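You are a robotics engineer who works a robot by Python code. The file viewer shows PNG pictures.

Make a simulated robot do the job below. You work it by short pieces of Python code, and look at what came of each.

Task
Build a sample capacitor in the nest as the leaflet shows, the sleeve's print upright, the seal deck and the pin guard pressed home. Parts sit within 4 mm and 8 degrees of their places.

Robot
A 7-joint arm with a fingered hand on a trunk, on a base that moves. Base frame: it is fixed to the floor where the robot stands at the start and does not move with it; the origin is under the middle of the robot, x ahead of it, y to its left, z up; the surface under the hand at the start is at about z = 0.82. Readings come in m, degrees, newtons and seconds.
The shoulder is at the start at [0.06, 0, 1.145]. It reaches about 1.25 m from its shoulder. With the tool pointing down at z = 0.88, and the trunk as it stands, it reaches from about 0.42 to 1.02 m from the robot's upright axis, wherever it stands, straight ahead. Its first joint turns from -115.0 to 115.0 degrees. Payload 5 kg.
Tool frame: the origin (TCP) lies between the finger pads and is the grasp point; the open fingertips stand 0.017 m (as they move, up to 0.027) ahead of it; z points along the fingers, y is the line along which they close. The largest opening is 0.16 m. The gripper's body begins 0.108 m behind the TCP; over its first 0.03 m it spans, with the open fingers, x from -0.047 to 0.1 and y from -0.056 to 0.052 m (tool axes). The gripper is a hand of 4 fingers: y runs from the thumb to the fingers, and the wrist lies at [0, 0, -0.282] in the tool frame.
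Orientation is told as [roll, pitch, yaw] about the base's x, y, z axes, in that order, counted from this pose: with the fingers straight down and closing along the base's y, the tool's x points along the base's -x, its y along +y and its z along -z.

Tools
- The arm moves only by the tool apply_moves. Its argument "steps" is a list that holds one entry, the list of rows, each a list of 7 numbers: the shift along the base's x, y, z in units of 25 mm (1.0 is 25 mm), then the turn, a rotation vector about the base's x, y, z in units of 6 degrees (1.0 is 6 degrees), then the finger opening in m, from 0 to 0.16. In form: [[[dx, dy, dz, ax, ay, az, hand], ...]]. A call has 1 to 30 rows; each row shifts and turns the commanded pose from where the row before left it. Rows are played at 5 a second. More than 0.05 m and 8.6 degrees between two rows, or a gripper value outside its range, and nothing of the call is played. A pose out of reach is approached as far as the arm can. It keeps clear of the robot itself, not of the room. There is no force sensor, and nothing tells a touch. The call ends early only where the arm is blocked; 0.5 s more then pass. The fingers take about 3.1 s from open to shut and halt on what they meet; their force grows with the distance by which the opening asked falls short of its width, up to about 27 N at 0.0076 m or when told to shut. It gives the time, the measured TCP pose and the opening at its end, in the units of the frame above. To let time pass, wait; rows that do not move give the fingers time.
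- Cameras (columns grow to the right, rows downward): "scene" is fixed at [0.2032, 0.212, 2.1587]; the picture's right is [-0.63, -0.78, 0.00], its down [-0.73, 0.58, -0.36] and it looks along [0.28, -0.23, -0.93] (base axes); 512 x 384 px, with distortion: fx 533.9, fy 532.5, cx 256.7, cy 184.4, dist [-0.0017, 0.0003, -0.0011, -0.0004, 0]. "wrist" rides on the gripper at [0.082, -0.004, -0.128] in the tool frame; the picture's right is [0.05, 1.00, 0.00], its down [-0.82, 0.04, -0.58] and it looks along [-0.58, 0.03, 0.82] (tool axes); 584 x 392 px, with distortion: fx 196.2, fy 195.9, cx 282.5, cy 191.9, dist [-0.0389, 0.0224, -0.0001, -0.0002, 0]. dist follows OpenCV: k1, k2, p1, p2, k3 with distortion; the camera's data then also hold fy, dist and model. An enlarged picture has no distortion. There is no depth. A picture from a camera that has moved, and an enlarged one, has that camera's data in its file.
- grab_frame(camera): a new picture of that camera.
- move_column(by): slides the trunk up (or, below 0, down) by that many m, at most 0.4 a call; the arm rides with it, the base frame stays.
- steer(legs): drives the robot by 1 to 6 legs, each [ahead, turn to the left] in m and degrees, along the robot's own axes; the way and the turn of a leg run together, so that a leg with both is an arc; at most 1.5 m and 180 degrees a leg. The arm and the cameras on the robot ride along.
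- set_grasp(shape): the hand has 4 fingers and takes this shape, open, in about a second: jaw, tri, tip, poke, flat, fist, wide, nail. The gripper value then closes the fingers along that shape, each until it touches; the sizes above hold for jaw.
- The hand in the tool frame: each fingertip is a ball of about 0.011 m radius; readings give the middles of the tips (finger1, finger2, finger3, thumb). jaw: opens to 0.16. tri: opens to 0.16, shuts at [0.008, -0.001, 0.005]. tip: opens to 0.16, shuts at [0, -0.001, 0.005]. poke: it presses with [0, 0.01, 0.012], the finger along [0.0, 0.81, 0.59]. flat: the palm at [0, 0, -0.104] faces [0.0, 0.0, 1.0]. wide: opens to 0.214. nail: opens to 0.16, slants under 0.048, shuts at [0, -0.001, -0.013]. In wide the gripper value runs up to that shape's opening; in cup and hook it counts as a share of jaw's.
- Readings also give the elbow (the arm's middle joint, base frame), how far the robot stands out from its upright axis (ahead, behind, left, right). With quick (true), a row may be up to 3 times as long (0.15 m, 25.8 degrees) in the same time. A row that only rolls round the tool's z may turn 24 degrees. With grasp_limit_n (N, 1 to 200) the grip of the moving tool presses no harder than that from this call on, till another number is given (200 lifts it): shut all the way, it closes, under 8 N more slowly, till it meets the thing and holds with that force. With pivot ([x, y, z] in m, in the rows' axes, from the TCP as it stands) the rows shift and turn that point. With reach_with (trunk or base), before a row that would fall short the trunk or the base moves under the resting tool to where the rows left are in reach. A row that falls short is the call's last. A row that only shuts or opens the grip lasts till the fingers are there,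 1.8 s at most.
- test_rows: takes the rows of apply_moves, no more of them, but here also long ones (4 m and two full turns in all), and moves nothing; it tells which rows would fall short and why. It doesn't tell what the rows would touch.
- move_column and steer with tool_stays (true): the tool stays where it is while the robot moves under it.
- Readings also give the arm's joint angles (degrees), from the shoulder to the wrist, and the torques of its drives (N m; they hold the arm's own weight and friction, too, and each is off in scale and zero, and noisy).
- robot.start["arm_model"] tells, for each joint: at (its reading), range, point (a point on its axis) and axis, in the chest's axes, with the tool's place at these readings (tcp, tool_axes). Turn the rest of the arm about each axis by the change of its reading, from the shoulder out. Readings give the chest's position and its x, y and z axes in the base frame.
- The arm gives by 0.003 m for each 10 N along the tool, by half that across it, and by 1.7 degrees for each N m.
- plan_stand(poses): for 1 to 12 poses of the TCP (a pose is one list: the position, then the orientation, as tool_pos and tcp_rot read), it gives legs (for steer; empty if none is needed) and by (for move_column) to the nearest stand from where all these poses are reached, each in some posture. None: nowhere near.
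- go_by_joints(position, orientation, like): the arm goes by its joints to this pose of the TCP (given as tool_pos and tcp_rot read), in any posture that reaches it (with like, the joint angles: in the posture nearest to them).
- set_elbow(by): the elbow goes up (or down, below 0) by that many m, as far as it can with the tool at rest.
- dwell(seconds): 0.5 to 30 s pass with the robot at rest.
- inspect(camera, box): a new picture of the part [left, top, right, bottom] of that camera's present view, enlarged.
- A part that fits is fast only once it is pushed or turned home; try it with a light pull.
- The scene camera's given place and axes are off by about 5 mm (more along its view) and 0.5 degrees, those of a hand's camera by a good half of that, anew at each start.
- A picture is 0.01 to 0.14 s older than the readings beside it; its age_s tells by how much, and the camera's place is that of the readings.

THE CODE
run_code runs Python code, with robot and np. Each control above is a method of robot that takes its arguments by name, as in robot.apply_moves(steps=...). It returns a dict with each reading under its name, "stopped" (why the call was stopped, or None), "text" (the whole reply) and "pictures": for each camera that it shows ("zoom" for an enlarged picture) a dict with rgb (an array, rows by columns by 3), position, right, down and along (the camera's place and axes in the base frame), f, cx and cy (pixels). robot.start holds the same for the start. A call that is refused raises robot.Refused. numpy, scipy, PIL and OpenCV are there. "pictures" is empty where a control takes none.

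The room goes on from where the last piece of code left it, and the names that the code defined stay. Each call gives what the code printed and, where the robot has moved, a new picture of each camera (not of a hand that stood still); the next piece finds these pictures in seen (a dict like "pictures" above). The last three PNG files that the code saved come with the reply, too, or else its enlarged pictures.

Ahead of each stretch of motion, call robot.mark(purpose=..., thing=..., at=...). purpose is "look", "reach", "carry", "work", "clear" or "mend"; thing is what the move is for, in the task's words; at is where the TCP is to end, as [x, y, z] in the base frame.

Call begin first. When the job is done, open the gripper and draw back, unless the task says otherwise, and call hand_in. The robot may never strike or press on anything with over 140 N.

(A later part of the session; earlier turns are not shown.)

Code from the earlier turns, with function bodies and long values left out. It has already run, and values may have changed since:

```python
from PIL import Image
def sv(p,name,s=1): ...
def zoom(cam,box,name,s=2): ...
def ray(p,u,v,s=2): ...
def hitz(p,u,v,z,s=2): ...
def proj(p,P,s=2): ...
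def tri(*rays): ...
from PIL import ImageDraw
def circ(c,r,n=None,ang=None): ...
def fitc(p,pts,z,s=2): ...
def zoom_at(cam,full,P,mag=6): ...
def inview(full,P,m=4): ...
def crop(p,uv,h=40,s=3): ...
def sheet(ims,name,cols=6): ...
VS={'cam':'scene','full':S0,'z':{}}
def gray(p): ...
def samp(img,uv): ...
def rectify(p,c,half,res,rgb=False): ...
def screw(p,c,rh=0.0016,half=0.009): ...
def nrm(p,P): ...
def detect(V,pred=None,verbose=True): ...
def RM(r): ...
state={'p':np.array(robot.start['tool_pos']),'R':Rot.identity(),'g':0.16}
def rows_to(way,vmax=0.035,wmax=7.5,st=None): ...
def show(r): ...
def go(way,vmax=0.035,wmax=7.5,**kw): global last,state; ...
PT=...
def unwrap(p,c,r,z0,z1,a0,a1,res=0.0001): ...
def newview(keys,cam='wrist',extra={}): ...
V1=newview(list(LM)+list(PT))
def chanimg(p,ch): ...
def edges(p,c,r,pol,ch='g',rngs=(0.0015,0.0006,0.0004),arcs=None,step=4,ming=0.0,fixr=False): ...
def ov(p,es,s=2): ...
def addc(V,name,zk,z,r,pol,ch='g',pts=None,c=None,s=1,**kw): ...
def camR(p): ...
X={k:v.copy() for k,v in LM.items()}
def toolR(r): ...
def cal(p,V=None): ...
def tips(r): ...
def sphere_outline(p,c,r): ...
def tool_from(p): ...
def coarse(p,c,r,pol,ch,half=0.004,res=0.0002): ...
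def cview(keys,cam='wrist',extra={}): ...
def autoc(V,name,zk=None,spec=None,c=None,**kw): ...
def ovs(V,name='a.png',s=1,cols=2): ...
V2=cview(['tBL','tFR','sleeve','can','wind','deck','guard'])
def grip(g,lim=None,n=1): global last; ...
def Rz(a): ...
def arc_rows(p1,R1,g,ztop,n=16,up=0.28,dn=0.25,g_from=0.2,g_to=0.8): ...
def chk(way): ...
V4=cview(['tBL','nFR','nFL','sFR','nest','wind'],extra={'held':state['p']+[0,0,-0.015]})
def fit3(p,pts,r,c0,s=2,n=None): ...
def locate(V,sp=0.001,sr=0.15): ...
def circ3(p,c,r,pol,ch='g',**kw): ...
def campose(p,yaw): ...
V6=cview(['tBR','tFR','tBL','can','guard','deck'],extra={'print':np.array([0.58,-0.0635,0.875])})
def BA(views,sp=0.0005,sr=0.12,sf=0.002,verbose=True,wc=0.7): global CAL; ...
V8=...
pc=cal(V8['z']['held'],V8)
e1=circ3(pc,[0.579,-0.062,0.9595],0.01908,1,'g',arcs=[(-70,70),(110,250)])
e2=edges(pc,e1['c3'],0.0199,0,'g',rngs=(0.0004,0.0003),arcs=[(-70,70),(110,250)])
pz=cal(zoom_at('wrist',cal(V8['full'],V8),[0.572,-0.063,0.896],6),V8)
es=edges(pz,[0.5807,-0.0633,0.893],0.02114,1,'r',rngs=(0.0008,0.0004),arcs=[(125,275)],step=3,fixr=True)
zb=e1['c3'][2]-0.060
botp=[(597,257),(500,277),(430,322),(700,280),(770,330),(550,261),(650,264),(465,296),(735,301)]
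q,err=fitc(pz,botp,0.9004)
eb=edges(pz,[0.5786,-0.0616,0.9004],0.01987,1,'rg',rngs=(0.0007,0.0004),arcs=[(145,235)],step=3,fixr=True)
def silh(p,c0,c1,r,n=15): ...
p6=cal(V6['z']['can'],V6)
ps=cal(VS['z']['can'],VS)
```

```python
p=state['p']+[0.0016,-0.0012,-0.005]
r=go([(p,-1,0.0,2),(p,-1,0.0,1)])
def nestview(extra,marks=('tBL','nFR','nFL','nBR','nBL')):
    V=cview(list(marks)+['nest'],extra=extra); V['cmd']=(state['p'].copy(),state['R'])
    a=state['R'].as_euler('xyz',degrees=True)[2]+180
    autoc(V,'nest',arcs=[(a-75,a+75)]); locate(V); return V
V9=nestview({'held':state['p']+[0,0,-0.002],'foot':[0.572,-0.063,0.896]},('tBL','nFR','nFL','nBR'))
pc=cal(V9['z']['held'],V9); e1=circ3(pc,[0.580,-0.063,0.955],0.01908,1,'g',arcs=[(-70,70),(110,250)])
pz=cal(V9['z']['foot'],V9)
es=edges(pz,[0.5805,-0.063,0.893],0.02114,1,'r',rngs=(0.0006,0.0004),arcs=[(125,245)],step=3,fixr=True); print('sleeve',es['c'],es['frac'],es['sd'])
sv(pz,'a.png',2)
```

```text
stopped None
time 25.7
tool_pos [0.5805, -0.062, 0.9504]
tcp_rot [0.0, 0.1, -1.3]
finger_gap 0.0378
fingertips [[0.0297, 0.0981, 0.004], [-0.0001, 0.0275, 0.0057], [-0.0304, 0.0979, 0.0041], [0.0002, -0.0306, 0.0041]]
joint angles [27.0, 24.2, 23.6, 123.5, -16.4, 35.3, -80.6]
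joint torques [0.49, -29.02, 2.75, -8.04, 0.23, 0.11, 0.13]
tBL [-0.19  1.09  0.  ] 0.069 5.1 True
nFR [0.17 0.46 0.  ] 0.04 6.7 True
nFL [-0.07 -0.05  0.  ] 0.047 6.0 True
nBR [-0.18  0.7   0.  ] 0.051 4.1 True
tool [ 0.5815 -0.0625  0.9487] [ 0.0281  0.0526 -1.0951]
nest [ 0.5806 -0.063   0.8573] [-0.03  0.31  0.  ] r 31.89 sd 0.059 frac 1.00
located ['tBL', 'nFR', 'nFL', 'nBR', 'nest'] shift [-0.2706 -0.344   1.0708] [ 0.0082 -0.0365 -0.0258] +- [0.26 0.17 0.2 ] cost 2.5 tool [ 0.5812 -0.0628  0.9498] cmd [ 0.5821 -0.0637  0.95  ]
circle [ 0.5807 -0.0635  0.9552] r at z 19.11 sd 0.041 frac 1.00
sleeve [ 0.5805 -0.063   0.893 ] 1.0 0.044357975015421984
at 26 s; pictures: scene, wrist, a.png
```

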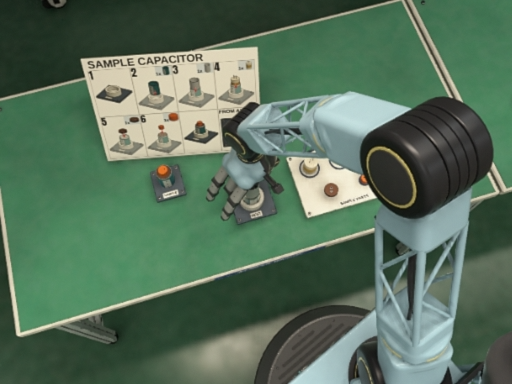

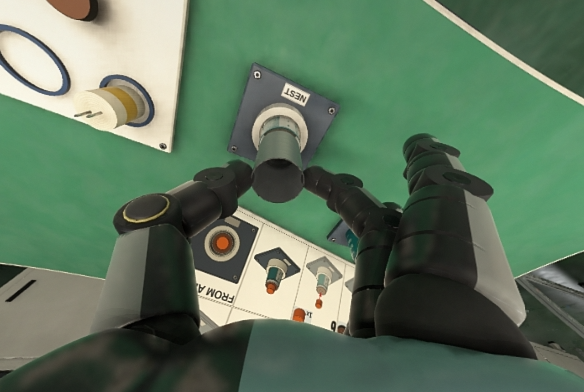

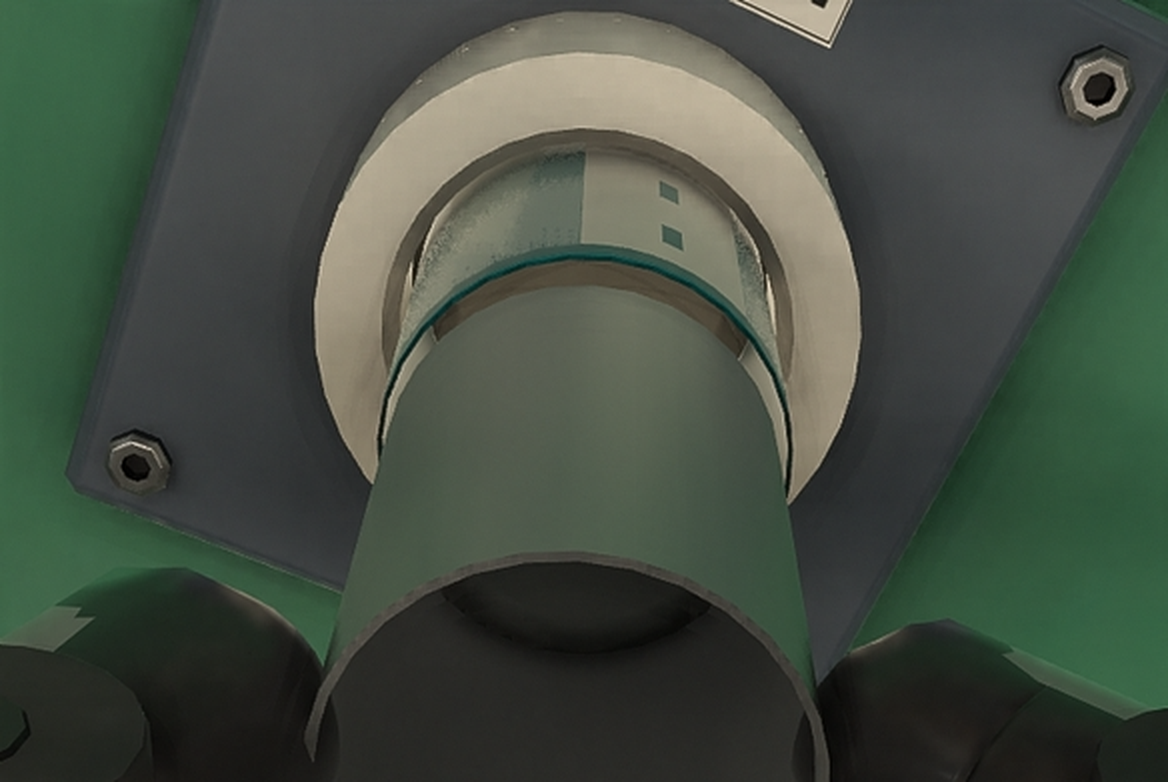

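```python
p=state['p']+[-0.0006,0.0005,-0.004]; p2=p+[-0.0002,0.0002,-0.006]
r=go([(p,-1,0.0,2),(p2,-1,0.0,2),(p2,-1,0.0,1)])
V10=nestview({'held':state['p']+[0,0,-0.002],'foot':[0.572,-0.063,0.896]},('tBL','nFR','nFL','nBR'))
pc=cal(V10['z']['held'],V10); e1=circ3(pc,[0.580,-0.063,0.945],0.01908,1,'g',arcs=[(-70,70),(110,250)])
pz=cal(V10['z']['foot'],V10)
es=edges(pz,[0.5805,-0.063,0.893],0.02114,1,'r',rngs=(0.0006,0.0004),arcs=[(125,245)],step=3,fixr=True); print('sleeve',es['c'],es['frac'],es['sd'])
sv(pz,'a.png',2)
```

```text
stopped None
time 26.8
tool_pos [0.5801, -0.062, 0.9396]
tcp_rot [0.0, 0.1, -1.3]
finger_gap 0.0378
fingertips [[0.0297, 0.0981, 0.004], [-0.0001, 0.0275, 0.0057], [-0.0304, 0.0979, 0.0041], [0.0002, -0.0306, 0.0041]]
joint angles [26.4, 25.2, 23.0, 123.8, -17.2, 34.1, -79.8]
joint torques [0.45, -29.98, 2.91, -7.81, 0.26, 0.11, 0.11]
tBL [1.28 1.01 0.  ] 0.062 5.3 True
nFR [1.44 0.57 0.  ] 0.037 6.4 True
nFL [1.27 0.24 0.  ] 0.037 6.1 True
nBR [1.18 0.8  0.  ] 0.05 4.2 True
tool [ 0.5822 -0.0611  0.9386] [ 0.0504  0.0018 -1.061 ]
nest [ 0.5819 -0.0628  0.8573] [1.2  0.44 0.  ] r 31.84 sd 0.068 frac 1.00
located ['tBL', 'nFR', 'nFL', 'nBR', 'nest'] shift [-1.3351 -0.4765  0.6947] [-0.0041  0.0513 -0.0402] +- [0.23 0.15 0.19] cost 1.9 tool [ 0.5808 -0.0616  0.9393] cmd [ 0.5813 -0.063   0.94  ]
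circle [ 0.5792 -0.0623  0.9472] r at z 19.44 sd 0.106 frac 0.97
sleeve [ 0.5809 -0.0624  0.893 ] 1.0 0.04148836784984011
at 27 s; pictures: scene, wrist, a.png
```

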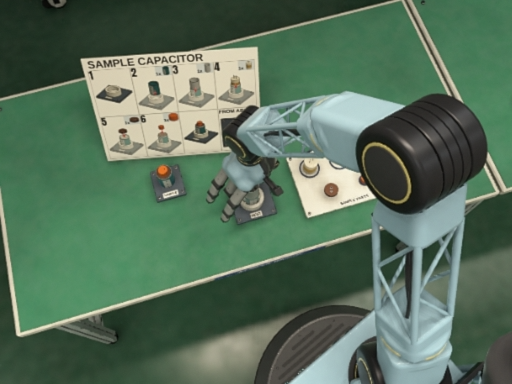

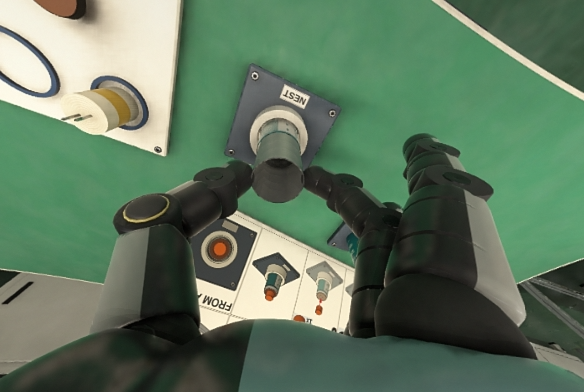

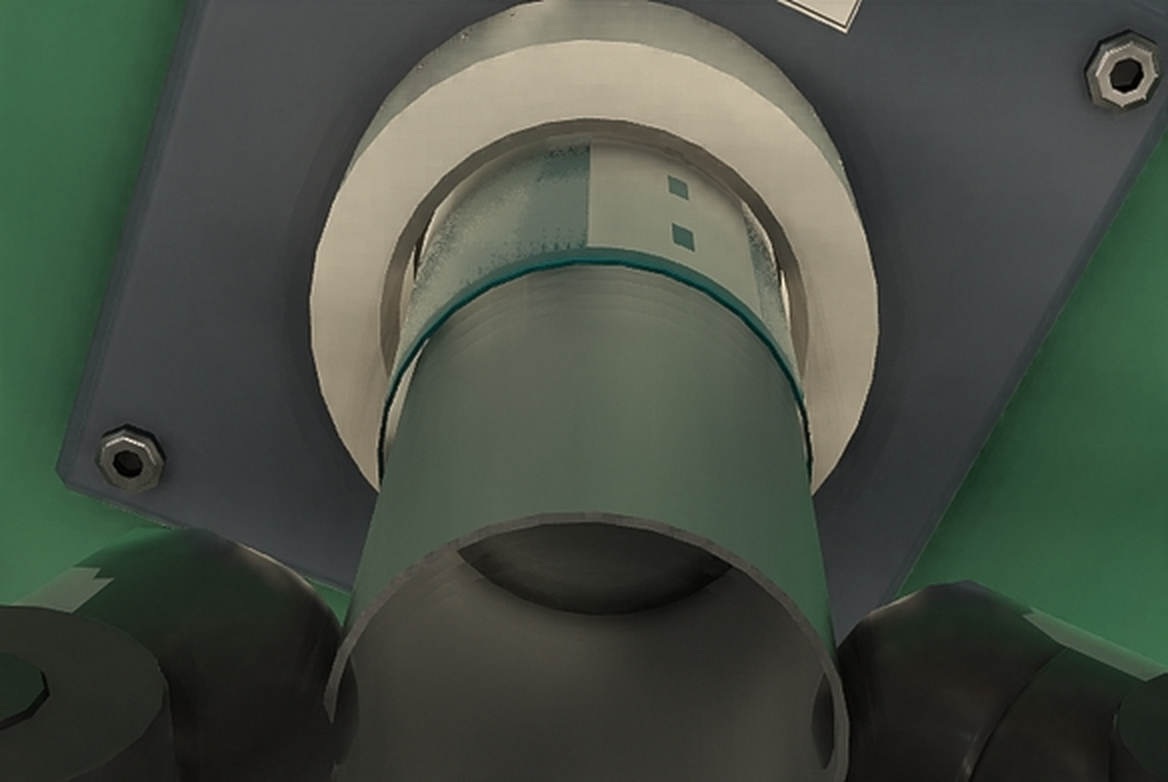

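```python
def inhand(V,zk,c,r,pol,ch,**kw):
    pc=cal(V['z'][zk],V); e=circ3(pc,c,r,pol,ch,**kw); print(' rel tool',(e['c3']-V['tool'])*1000); return e
for V,z in((V9,0.955),(V10,0.9446)):
    e=inhand(V,'held',[0.5803,-0.0628,z],0.01987,0,'g',arcs=[(-60,60),(120,240)],half=0.0006,rngs=(0.0004,0.0003))
p=np.array([0.5812,-0.0633,0.9035])
r=go([(p+[0,0,0.008],-1,0.0,4),(p,-1,0.0,2),(p,-1,0.0,1)])
V11=nestview({'held':state['p']+[0,0,-0.002]},('tBL','nFR','nFL'))
e=inhand(V11,'held',V11['tool']+[-0.0005,-0.0007,0.0053],0.01987,0,'g',arcs=[(-60,60),(120,240)],half=0.0006,rngs=(0.0004,0.0003))
ov(cal(V11['z']['held'],V11),[e]).save('a.png')
```

```text
circle [ 0.5807 -0.0635  0.9552] r at z 19.90 sd 0.051 frac 1.00
 rel tool [-0.469  -0.657   5.3656]
circle [ 0.5803 -0.0622  0.9447] r at z 19.89 sd 0.046 frac 1.00
 rel tool [-0.5008 -0.653   5.4214]
stopped None
time 28.4
tool_pos [0.5809, -0.0629, 0.9016]
tcp_rot [0.0, 0.1, -1.3]
finger_gap 0.0375
fingertips [[0.0297, 0.0981, 0.004], [-0.0001, 0.0275, 0.0057], [-0.0304, 0.0979, 0.0041], [0.0002, -0.0306, 0.0041]]
joint angles [24.5, 28.8, 20.7, 124.3, -19.8, 30.0, -77.6]
joint torques [0.87, -31.51, 3.15, -7.06, 0.3, 0.15, 0.13]
tBL [ 0.6  -0.53  0.  ] 0.055 5.2 True
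nFR [ 0.65 -0.44  0.  ] 0.041 6.3 True
nFL [ 0.75 -0.42  0.  ] 0.055 4.4 True
tool [ 0.5817 -0.0638  0.9024] [ 0.0574  0.0211 -1.1746]
nest [ 0.5814 -0.0637  0.8573] [ 0.76 -0.47  0.  ] r 32.02 sd 0.065 frac 1.00
located ['tBL', 'nFR', 'nFL', 'nest'] shift [-0.6284  0.4817 -0.1976] [-0.0088 -0.0095  0.0415] +- [0.16 0.1  0.17] cost 0.4 tool [ 0.5811 -0.0633  0.9022] cmd [ 0.5812 -0.0633  0.9035]
circle [ 0.5807 -0.0639  0.9075] r at z 19.88 sd 0.066 frac 1.00
 rel tool [-0.4343 -0.6326  5.3421]
at 28 s; pictures: scene, wrist, a.png
```

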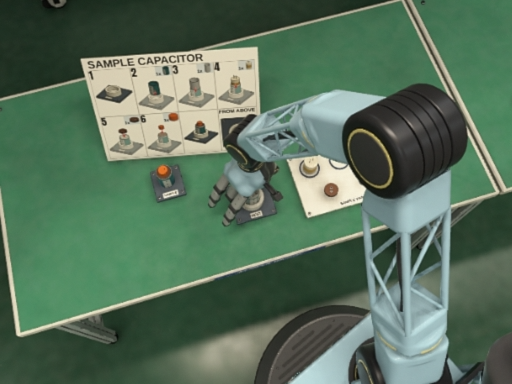

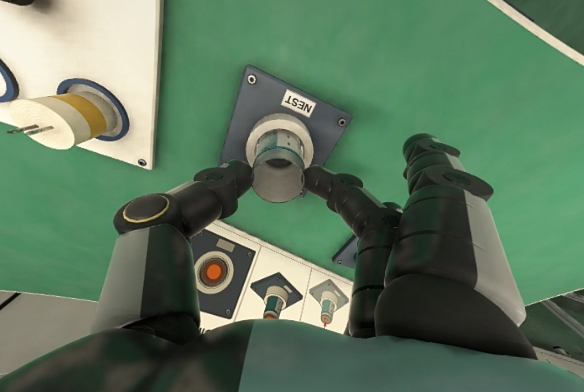

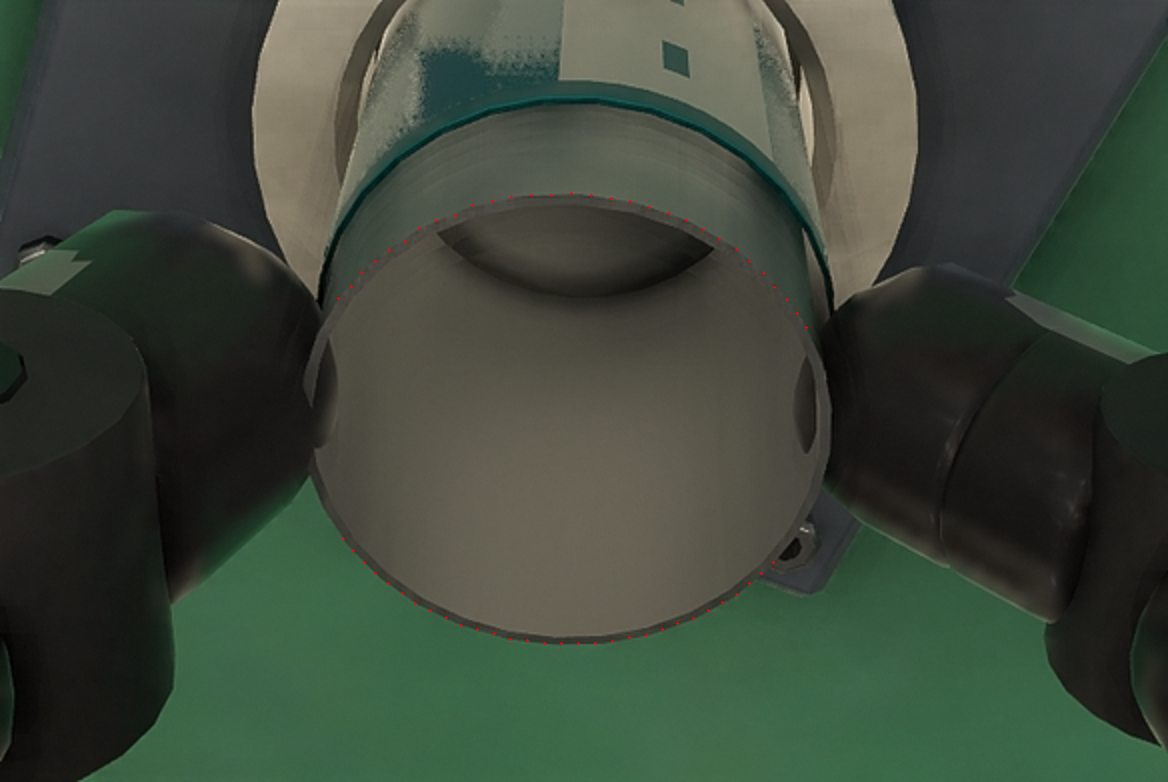

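```python
robot.mark(purpose='clear',thing='can',at=[0.5812,-0.0633,0.94])
grip(0.054)
V12=nestview({'held':[0.5807,-0.0635,0.895]},('tBL','nFR','nFL'))
e=inhand(V12,'held',[0.5807,-0.0635,0.899],0.01987,0,'g',half=0.0012,rngs=(0.0004,0.0003))
ov(cal(V12['z']['held'],V12),[e]).save('a.png')
ims=[]
for V in (V1,V2,V4,V8):
    im,P=rectify(cal(V['z']['wind'],V),X['wind'],0.02,0.0001,True); im=Image.fromarray(im.astype(np.uint8)); d=ImageDraw.Draw(im)
    for s in(-1,1):
        a=np.radians(88); u,v=200-s*50*np.sin(a),200-s*50*np.cos(a); d.ellipse([u-10,v-10,u+10,v+10],outline='red')
    ims.append(im)
sheet(ims,'b.png',2)
sheet([Image.fromarray(V['z']['wind']['rgb']) for V in (V1,V2,V4,V8)],'c.png',2)
```

```text
stopped None
time 30.0
tool_pos [0.5808, -0.0628, 0.9021]
tcp_rot [0.0, 0.1, -1.3]
finger_gap 0.0538
fingertips [[0.0298, 0.1242, -0.0142], [0.0008, 0.037, 0.0061], [-0.0299, 0.1231, -0.0138], [-0.0006, -0.0392, 0.0042]]
joint angles [24.5, 28.8, 20.7, 124.3, -19.8, 30.0, -77.7]
joint torques [0.59, -30.62, 3.01, -7.36, 0.31, 0.16, 0.12]
tBL [ 0.43 -0.37  0.  ] 0.067 5.2 True
nFR [ 0.55 -0.35  0.  ] 0.042 6.2 True
nFL [ 0.62 -0.39  0.  ] 0.043 5.1 True
tool [ 0.5816 -0.0636  0.9027] [ 0.0516 -0.0078 -1.1739]
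nest [ 0.5813 -0.0637  0.8573] [ 0.63 -0.41  0.  ] r 32.00 sd 0.060 frac 0.97
located ['tBL', 'nFR', 'nFL', 'nest'] shift [-0.5412  0.4255 -0.0923] [-0.0129 -0.0172  0.0446] +- [0.16 0.1  0.17] cost 0.5 tool [ 0.5811 -0.0631  0.9026] cmd [ 0.5812 -0.0633  0.9035]
circle [ 0.5809 -0.0641  0.8993] r at z 19.92 sd 0.063 frac 1.00
 rel tool [-0.1186 -0.9483 -3.2865]
at 30 s; pictures: scene, wrist, a.png, b.png, c.png
```

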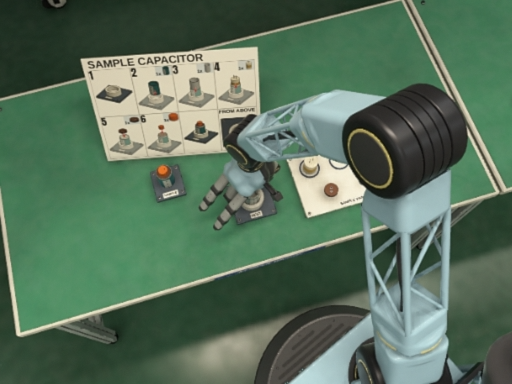

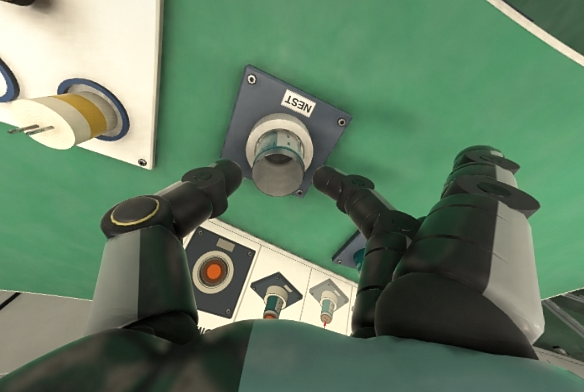

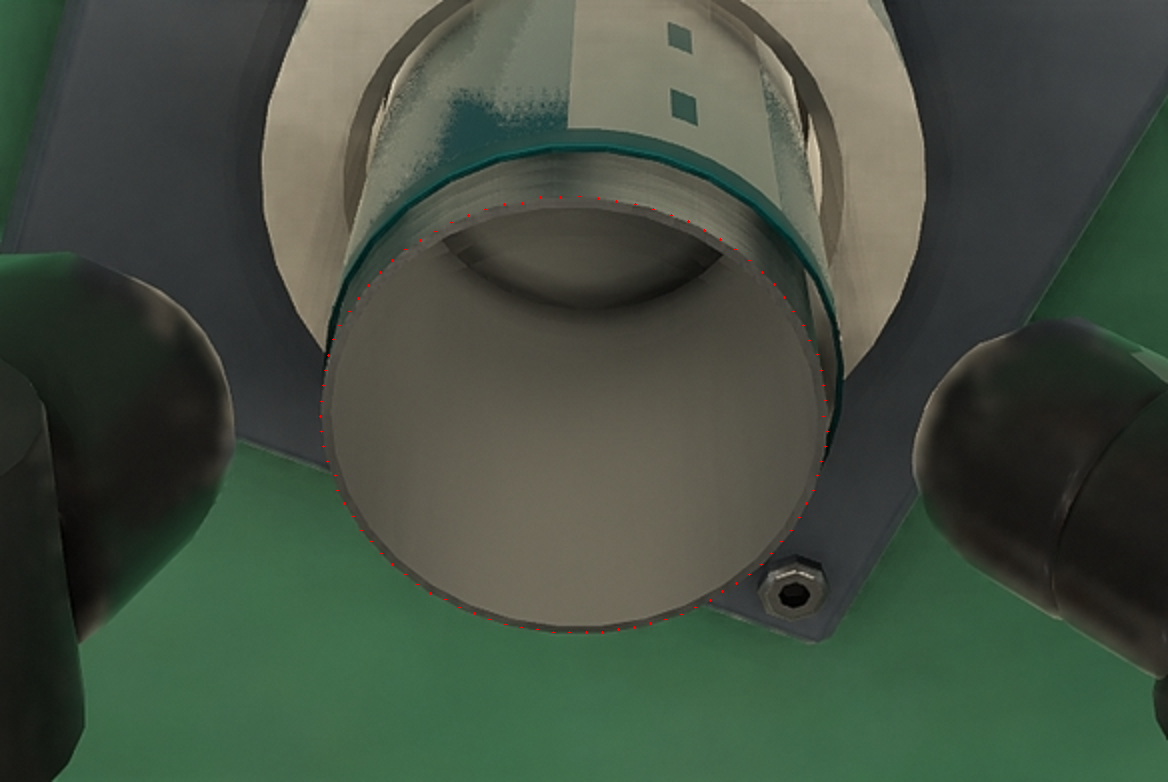

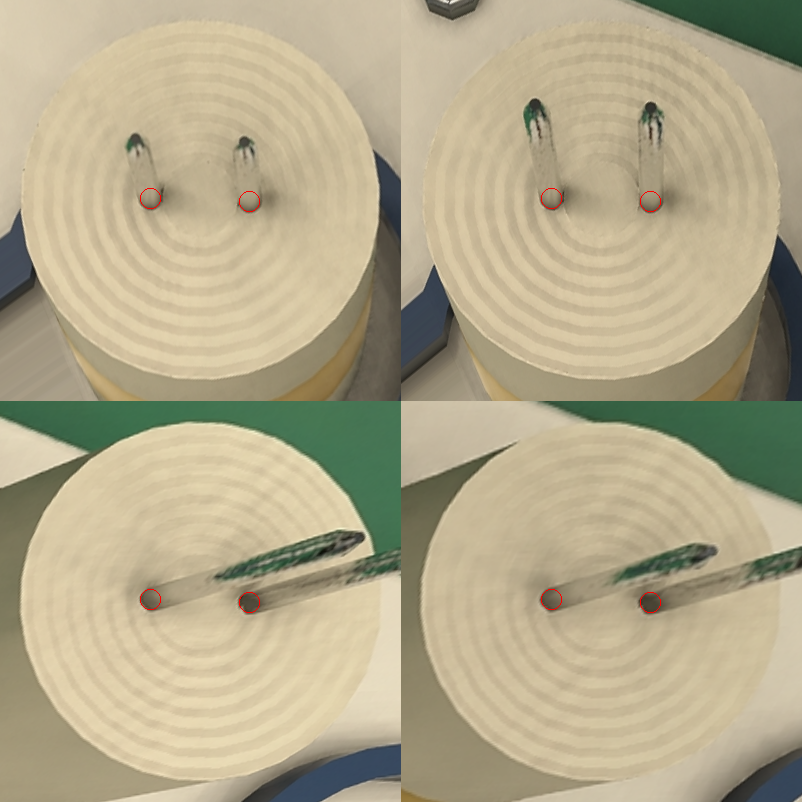

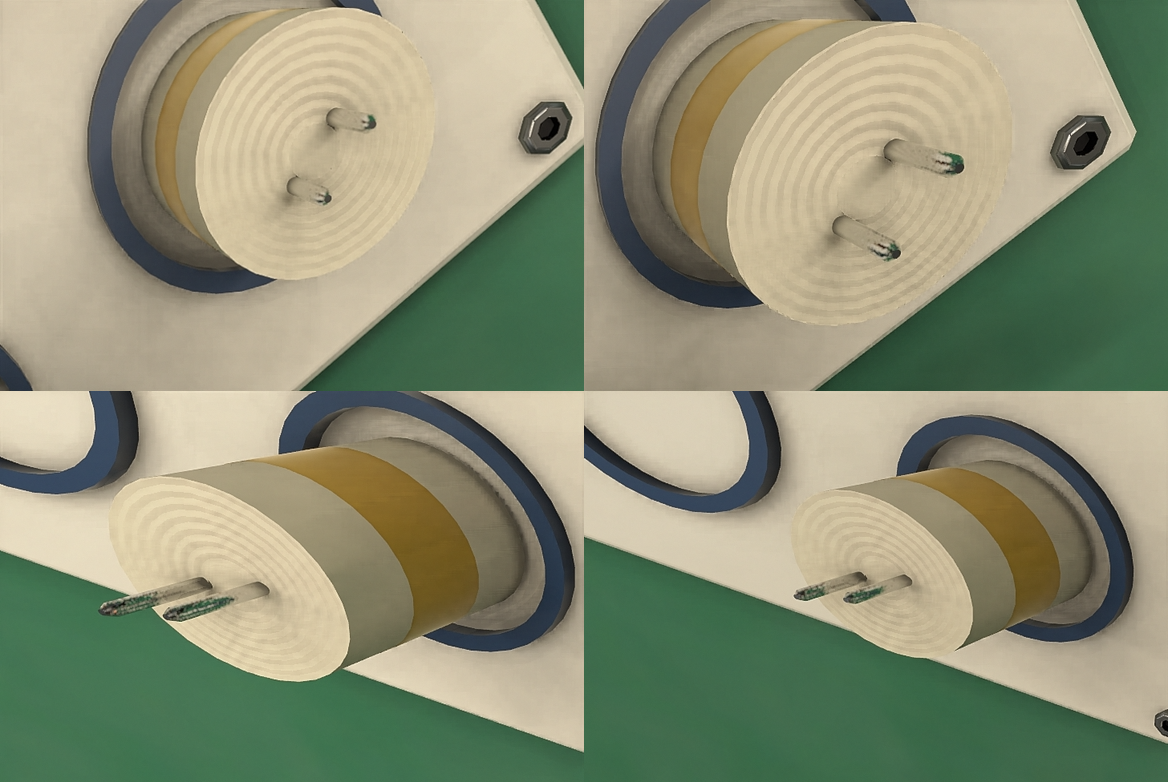

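```python
pa=cal(V2['z']['wind'],V2); pb=cal(V4['z']['wind'],V4)
t1=tri(ray(pa,956-584,167,1),ray(pb,168,615-391,1)); t2=tri(ray(pa,894-584,254,1),ray(pb,104,609-391,1)); print(t1,t2,np.degrees(np.arctan2(*(t1[0]-t2[0])[1::-1])))
CANTOP=e['c3'].copy()
yw=19; tgt=X['wind']+Rz(yw).apply([0.0004,0.0007,0])+[0,0,-0.0042]; print(tgt)
robot.mark(purpose='reach',thing='winding',at=[float(x) for x in tgt])
way=arc_rows(tgt+[0,0,0.03],yw,0.054,0.94,n=12,up=0.3,dn=0.25)[:-1]+[(tgt+[0,0,0.024],yw,0.053),(tgt+[0,0,0.011],yw,0.052),(tgt+[0,0,0.003],yw,0.05),(tgt,yw,0.05),(tgt,yw,0.05)]
chk(way)
r=go(way,0.049,8.5)
PT['wind']=X['wind'];PT['deck']=X['deck'];PT['guard']=(X['gh1']+X['gh2'])/2
V13=cview(['tBL','tFL','wind','guard','deck']); V13['cmd']=(state['p'].copy(),state['R'])
for k in('wind','gh1','gh2','dh1','dh2'): autoc(V13,k)
locate(V13); sv(V13['z']['wind'],'a.png',2)
print('rel',Rz(-yw).apply(X['wind']-V13['tool'])*1000)
```

```text
(array([ 0.5535, -0.2356,  0.8987]), [0.0, 0.0]) (array([ 0.5532, -0.2457,  0.8987]), [0.0002, 0.0002]) 88.47351518745225
[ 0.5536 -0.2398  0.878 ]
16 16 max 33.41069259758145 2.575523057547836
[ 0.5812 -0.0633  0.9104] [ 0.  0. -1.] 0.054
[ 0.5812 -0.0633  0.9248] [ 0.   0.  -0.7] 0.054
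[ 0.5809 -0.0651  0.9373] [0.  0.  0.9] 0.054
[ 0.5787 -0.0793  0.94  ] [0. 0. 3.] 0.054
[ 0.5749 -0.1039  0.94  ] [0.  0.  5.3] 0.054
[ 0.57   -0.1347  0.94  ] [0.  0.  7.8] 0.054
[ 0.5649 -0.1677  0.94  ] [ 0.   0.  10.4] 0.054
[ 0.56   -0.1987  0.94  ] [ 0.   0.  12.9] 0.054
[ 0.5561 -0.2235  0.94  ] [ 0.   0.  15.3] 0.054
[ 0.5539 -0.2378  0.9317] [ 0.   0.  17.3] 0.054
[ 0.5536 -0.2398  0.9163] [ 0.   0.  18.9] 0.054
[ 0.5536 -0.2398  0.902 ] 19 0.053
[ 0.5536 -0.2398  0.889 ] 19 0.052
[ 0.5536 -0.2398  0.881 ] 19 0.05
[ 0.5536 -0.2398  0.878 ] 19 0.05
[ 0.5536 -0.2398  0.878 ] 19 0.05
stopped None
time 33.6
tool_pos [0.5516, -0.24, 0.8776]
tcp_rot [0.0, 0.0, 19.0]
finger_gap 0.0492
fingertips [[0.0295, 0.1248, -0.0146], [0.0004, 0.0359, 0.0055], [-0.0295, 0.1214, -0.0116], [0.0007, -0.0364, 0.0042]]
joint angles [45.1, 33.5, 22.9, 121.2, -25.4, 29.9, -112.3]
joint torques [0.68, -33.32, 3.51, -6.49, 0.3, 0.13, 0.16]
tBL [-0.88 -0.03  0.  ] 0.066 5.0 True
tFL [-0.5  -0.13  0.  ] 0.045 6.6 True
tool [ 0.5522 -0.2398  0.8774] [ 0.0034  0.0876 19.1169]
wind [ 0.5529 -0.2404  0.8822] [-0.54  0.22  0.  ] r 17.75 sd 0.116 frac 0.93
dh1 [ 0.4626 -0.2367  0.8547] [-0.43  0.19  0.  ] r 1.61 sd 0.008 frac 1.00
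dh2 [ 0.4705 -0.2429  0.8546] [-0.45  0.2   0.  ] r 1.60 sd 0.012 frac 1.00
located ['tBL', 'tFL', 'wind', 'dh1', 'dh2'] shift [ 0.4255 -0.2727  0.2709] [ 0.1768 -0.1334 -0.0089] +- [0.05 0.06 0.1 ] cost 1.9 tool [ 0.5526 -0.24    0.8776] cmd [ 0.5536 -0.2398  0.878 ]
rel [ 0.591  -0.8186  4.5992]
at 34 s; pictures: scene, wrist, a.png
```

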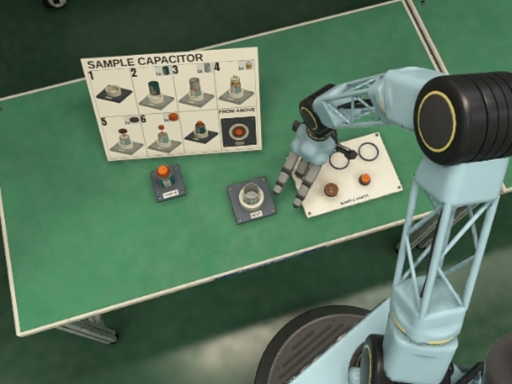

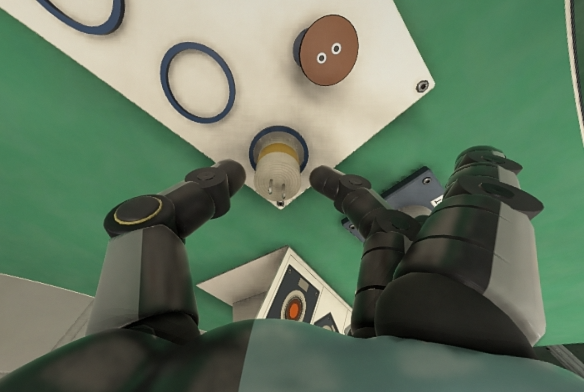

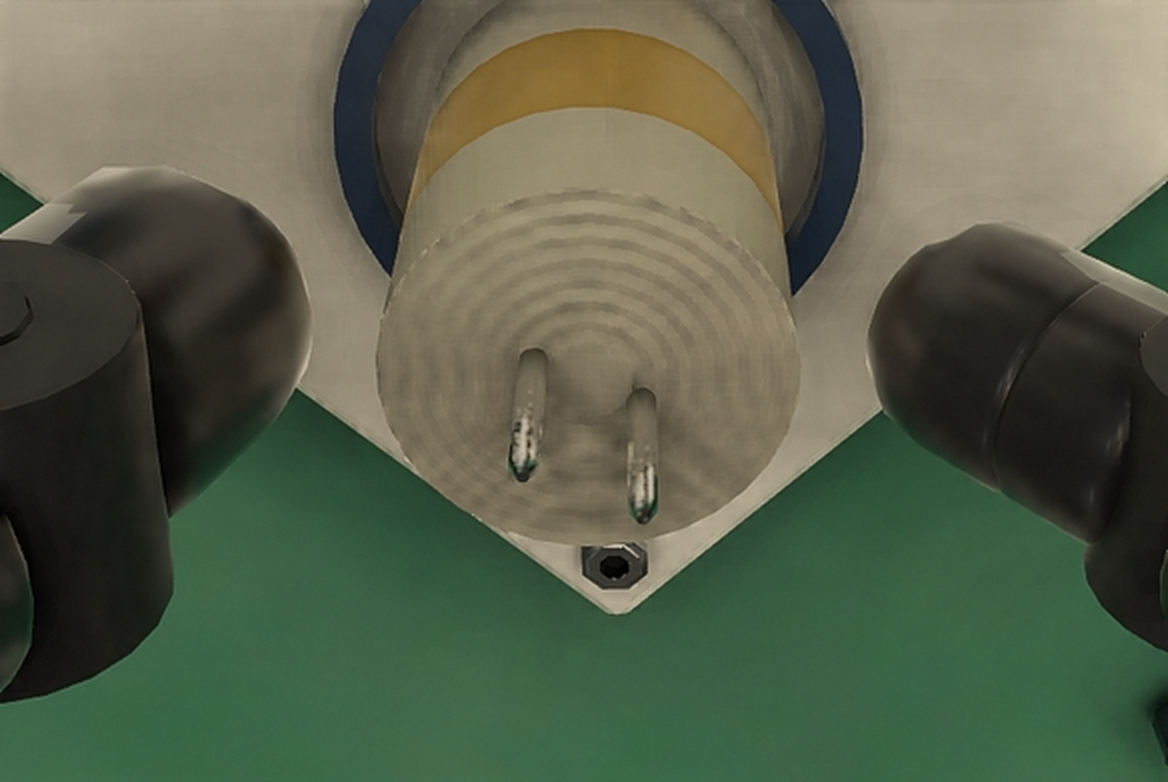

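```python
r=grip(0.0,8)
if 0.030<r['finger_gap']<0.038:
    robot.mark(purpose='carry',thing='winding',at=[0.5811,-0.0638,0.909])
    way=arc_rows([0.5811,-0.0638,0.949],-1.2,0.0,0.964,n=15,up=0.36,dn=0.22); way.append(way[-1])
    r=go(way,0.049,8.5)
    V14=nestview({'held':state['p']+[0,0,0.002],'foot':[0.575,-0.0635,0.902]},('tBL','nFR','nFL','nBR'))
    e=inhand(V14,'held',V14['tool']+[0.0006,-0.0008,0.0046],0.0179,0,'g',arcs=[(-70,70),(110,250)],half=0.001,rngs=(0.0005,0.0003))
    ov(cal(V14['z']['held'],V14),[e]).save('a.png')
    pz=cal(V14['z']['foot'],V14)
    ov(pz,[circ(CANTOP,0.01987,ang=np.radians(np.arange(90,270,5))),circ(e['c3']-[0,0,0.0493],0.0179,ang=np.radians(np.arange(105,260,5)))]).save('b.png')
```

```text
stopped None
time 34.9
tool_pos [0.5516, -0.2401, 0.8775]
tcp_rot [0.0, 0.0, 19.0]
finger_gap 0.0323
fingertips [[0.0299, 0.1198, -0.0112], [0.0002, 0.0262, 0.0052], [-0.0295, 0.1207, -0.0116], [0.001, -0.0293, 0.0039]]
joint angles [45.1, 33.5, 22.9, 121.2, -25.4, 29.9, -112.3]
joint torques [0.68, -32.71, 3.78, -6.97, 0.28, 0.24, 0.07]
stopped None
time 38.6
tool_pos [0.5801, -0.0638, 0.9478]
tcp_rot [-0.1, -0.1, -1.1]
finger_gap 0.0312
fingertips [[0.0301, 0.0945, 0.0044], [0.0002, 0.0262, 0.0052], [-0.0302, 0.0953, 0.0041], [-0.0002, -0.0282, 0.0039]]
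joint angles [27.7, 24.4, 24.4, 123.6, -17.5, 35.0, -79.7]
joint torques [0.67, -28.91, 2.79, -8.49, 0.23, 0.09, 0.12]
tBL [ 0.06 -0.1   0.  ] 0.087 5.0 True
nFR [ 0.33 -0.28  0.  ] 0.04 6.4 True
nFL [ 0.3  -0.54  0.  ] 0.044 6.1 True
nBR [ 0.2  -0.25  0.  ] 0.045 4.1 True
tool [ 0.5814 -0.0635  0.9479] [-0.1199 -0.106  -0.9984]
nest [ 0.5811 -0.0637  0.8573] [ 0.4  -0.44  0.  ] r 32.01 sd 0.073 frac 1.00
located ['tBL', 'nFR', 'nFL', 'nBR', 'nest'] shift [-0.4183  0.4298  0.3354] [-0.0086 -0.0383  0.0406] +- [0.26 0.17 0.2 ] cost 2.1 tool [ 0.581  -0.0631  0.9483] cmd [ 0.5811 -0.0638  0.949 ]
circle [ 0.5817 -0.0633  0.9526] r at z 17.86 sd 0.083 frac 1.00
 rel tool [ 0.6733 -0.2351  4.3203]
at 39 s; pictures: scene, wrist, a.png, b.png
```

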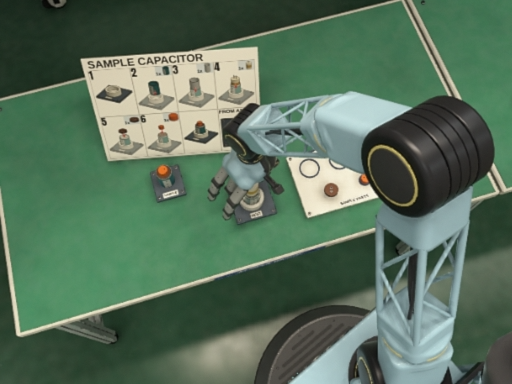

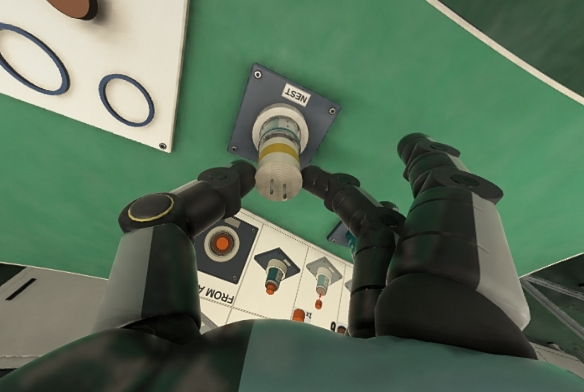

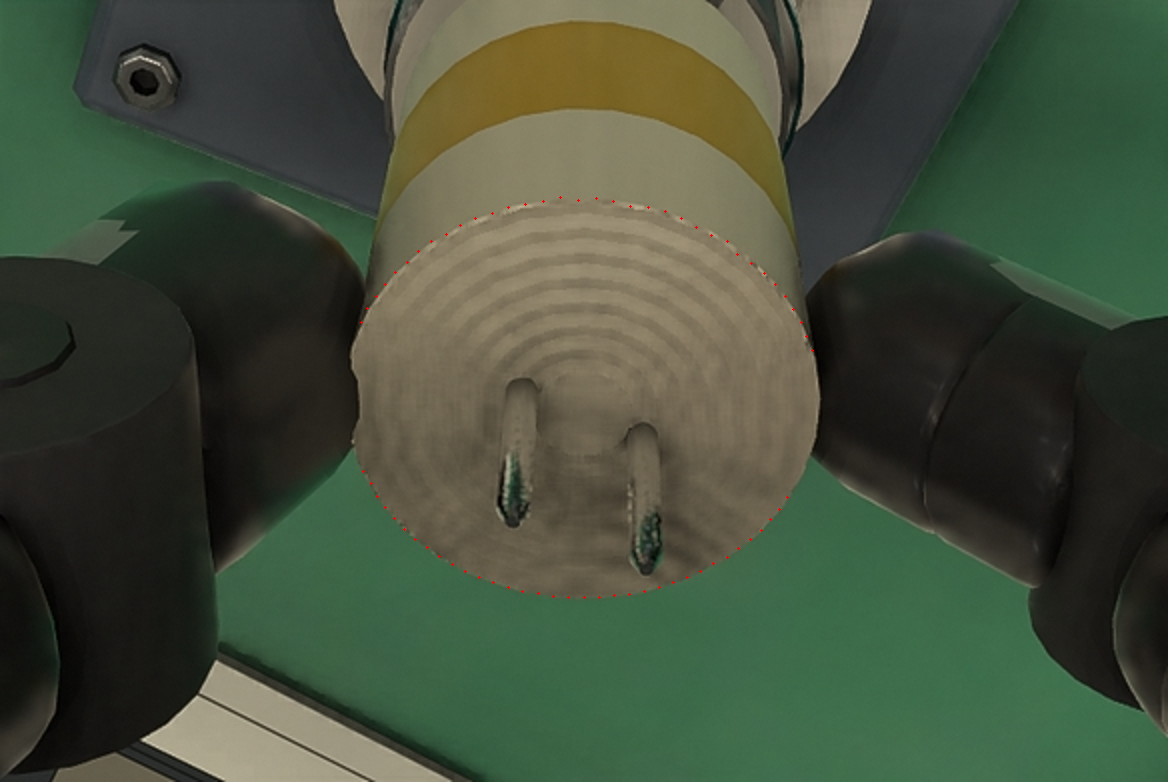

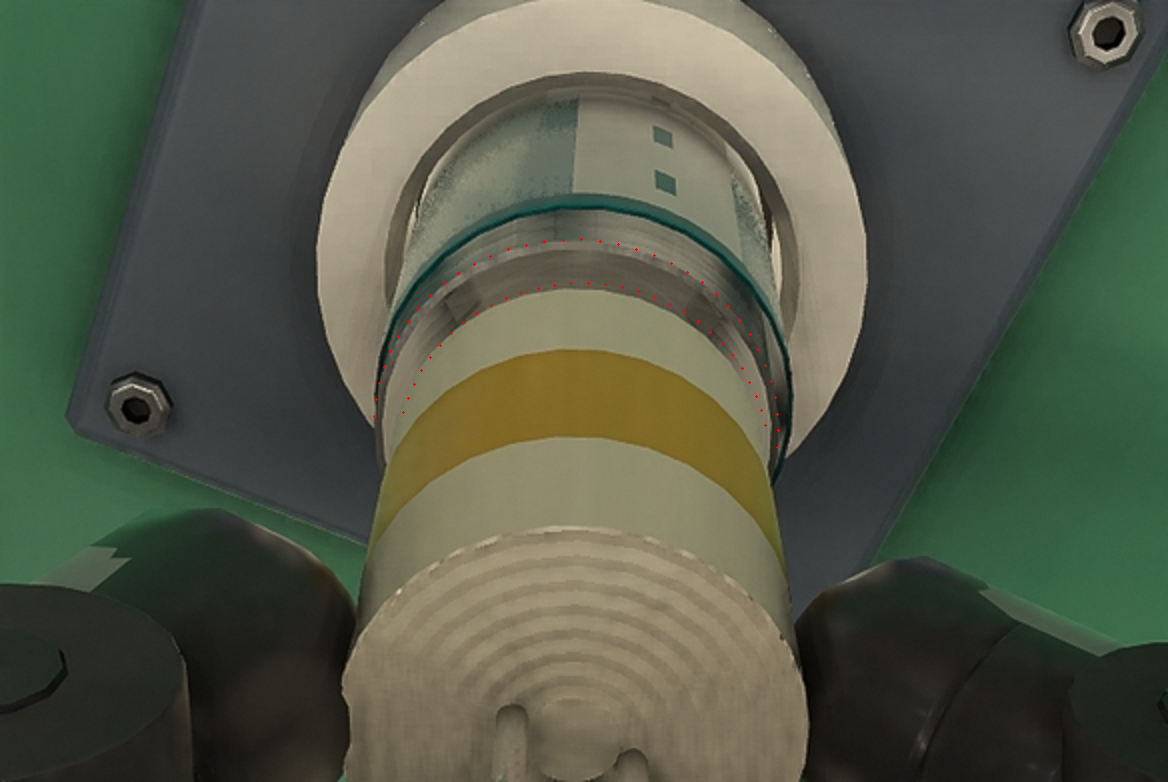

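```python
pc=cal(V14['z']['held'],V14); zt=e['c3'][2]+0.0165
a=hitz(pc,513,519,zt);b=hitz(pc,646,566,zt); print(a,b,(a+b)/2,np.linalg.norm(a-b),np.degrees(np.arctan2(*(b-a)[1::-1])))
NY=np.degrees(np.arctan2(*((X['nFL']-X['nFR'])+(X['nBL']-X['nBR']))[1::-1])); print('nest line',NY)
p=state['p']+[-0.0008,-0.0006,-0.003]
r=go([(p,-1.2,0.0,1),(p+[0,0,-0.004],-1.2,0.0,2),(p+[0,0.0001,-0.028],-1.2,0.0,4),(p+[0,0.0001,-0.0345],-1.2,0.0,2),(p+[0,0.0001,-0.0345],-1.2,0.0,1)])
V15=nestview({'held':state['p']+[0,0,0.002]},('tBL','nFR','nFL','nBR'))
e=inhand(V15,'held',V15['tool']+[0.0006,-0.0003,0.0043],0.0179,0,'g',arcs=[(-70,70),(110,250)],half=0.001,rngs=(0.0005,0.0003))
ov(cal(V15['z']['held'],V15),[e]).save('a.png')
```

```text
[ 0.5798 -0.0676  0.9691] [ 0.5835 -0.0584  0.9691] [ 0.5817 -0.063   0.9691] 0.009956400109699455 68.3690955390722
nest line 68.3974547248169
stopped None
time 40.8
tool_pos [0.5806, -0.0657, 0.9132]
tcp_rot [-0.1, -0.1, -1.1]
finger_gap 0.0312
fingertips [[0.0301, 0.0945, 0.0044], [0.0002, 0.0262, 0.0052], [-0.0302, 0.0953, 0.0041], [-0.0002, -0.0282, 0.0039]]
joint angles [25.9, 27.8, 22.1, 124.4, -20.2, 31.0, -77.5]
joint torques [0.7, -31.24, 3.09, -7.4, 0.27, 0.15, 0.11]
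tBL [ 0.52 -0.46  0.  ] 0.07 5.4 True
nFR [ 0.33 -0.47  0.  ] 0.044 6.3 True
nFL [ 0.24 -0.47  0.  ] 0.044 5.2 True
nBR [-0.1  -0.52  0.  ] 0.294 3.8 False
tool [ 0.5803 -0.0649  0.9122] [-0.154  -0.1111 -0.9303]
nest [ 0.581  -0.0637  0.8573] [ 0.38 -0.38  0.  ] r 32.03 sd 0.063 frac 1.00
located ['tBL', 'nFR', 'nFL', 'nest'] shift [-0.2818  0.3452 -0.1073] [ 0.0402 -0.0211 -0.0529] +- [0.18 0.11 0.17] cost 0.6 tool [ 0.58   -0.0645  0.9121] cmd [ 0.5803 -0.0643  0.9115]
circle [ 0.5806 -0.0647  0.9166] r at z 17.92 sd 0.095 frac 1.00
 rel tool [ 0.5347 -0.1249  4.4278]
at 41 s; pictures: scene, wrist, a.png
```

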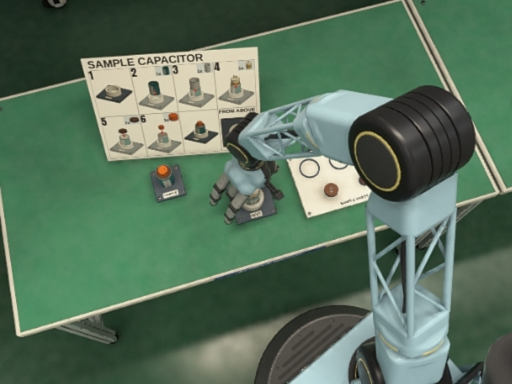

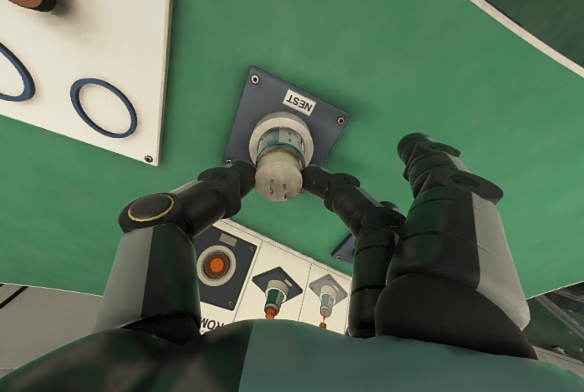

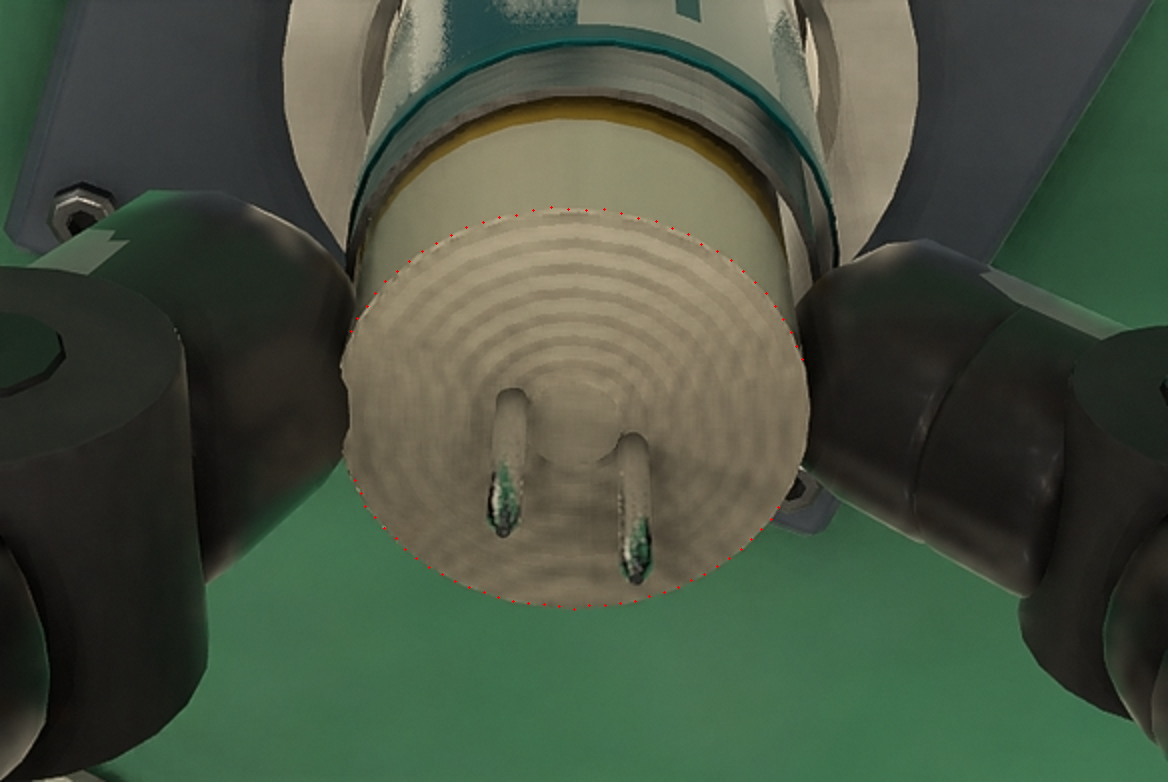

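```python
p=state['p']+[0.0003,0.0006,-0.002]
r=go([(p,-1.2,0.0,1),(p,-1.2,0.0,1)])
robot.mark(purpose='clear',thing='winding',at=[float(p[0]),float(p[1]),0.94])
grip(0.052)
V16=nestview({'held':[0.5807,-0.0635,0.897]},('tBL','nFR','nFL','nBR'))
V16['z']['top']=zoom_at('wrist',cal(V16['full'],V16),[0.5807,-0.0635,0.898],6)
e=inhand(V16,'top',CANTOP,0.01987,0,'g',half=0.0012,rngs=(0.0004,0.0003))
ov(cal(V16['z']['top'],V16),[e]).save('a.png')
```

```text
stopped None
time 41.2
tool_pos [0.5806, -0.0632, 0.9106]
tcp_rot [-0.1, -0.1, -1.1]
finger_gap 0.0312
fingertips [[0.0301, 0.0945, 0.0044], [0.0002, 0.0262, 0.0052], [-0.0302, 0.0953, 0.0041], [-0.0002, -0.0282, 0.0039]]
joint angles [25.6, 28.1, 22.0, 124.4, -20.3, 30.8, -77.3]
joint torques [0.49, -31.23, 3.3, -7.27, 0.24, 0.13, 0.15]
stopped None
time 42.9
tool_pos [0.5804, -0.0632, 0.9107]
tcp_rot [-0.1, -0.1, -1.1]
finger_gap 0.0504
fingertips [[0.0305, 0.125, -0.0146], [0.0004, 0.0353, 0.0073], [-0.0298, 0.1218, -0.0125], [-0.0004, -0.0377, 0.0044]]
joint angles [25.6, 28.1, 22.0, 124.4, -20.3, 30.7, -77.3]
joint torques [0.59, -30.35, 2.84, -7.43, 0.28, 0.13, 0.16]
tBL [-0.88  0.6   0.  ] 0.041 5.1 True
nFR [-0.79  0.49  0.  ] 0.042 6.2 True
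nFL [-0.85  0.34  0.  ] 0.044 5.6 True
nBR [-3.84 -3.58  0.  ] 0.251 0.4 False
tool [ 0.58   -0.0633  0.9096] [-0.1632 -0.0691 -0.9653]
nest [ 0.5798 -0.0628  0.8573] [-0.81  0.48  0.  ] r 31.93 sd 0.067 frac 1.00
located ['tBL', 'nFR', 'nFL', 'nest'] shift [ 0.7686 -0.4871  0.1843] [ 0.033  -0.0382  0.0065] +- [0.18 0.11 0.17] cost 0.7 tool [ 0.5808 -0.0637  0.9098] cmd [ 0.5806 -0.0637  0.9095]
circle [ 0.5809 -0.0632  0.8976] r at z 19.62 sd 0.111 frac 0.94
 rel tool [  0.106    0.5685 -12.1928]
at 43 s; pictures: scene, wrist, a.png
```

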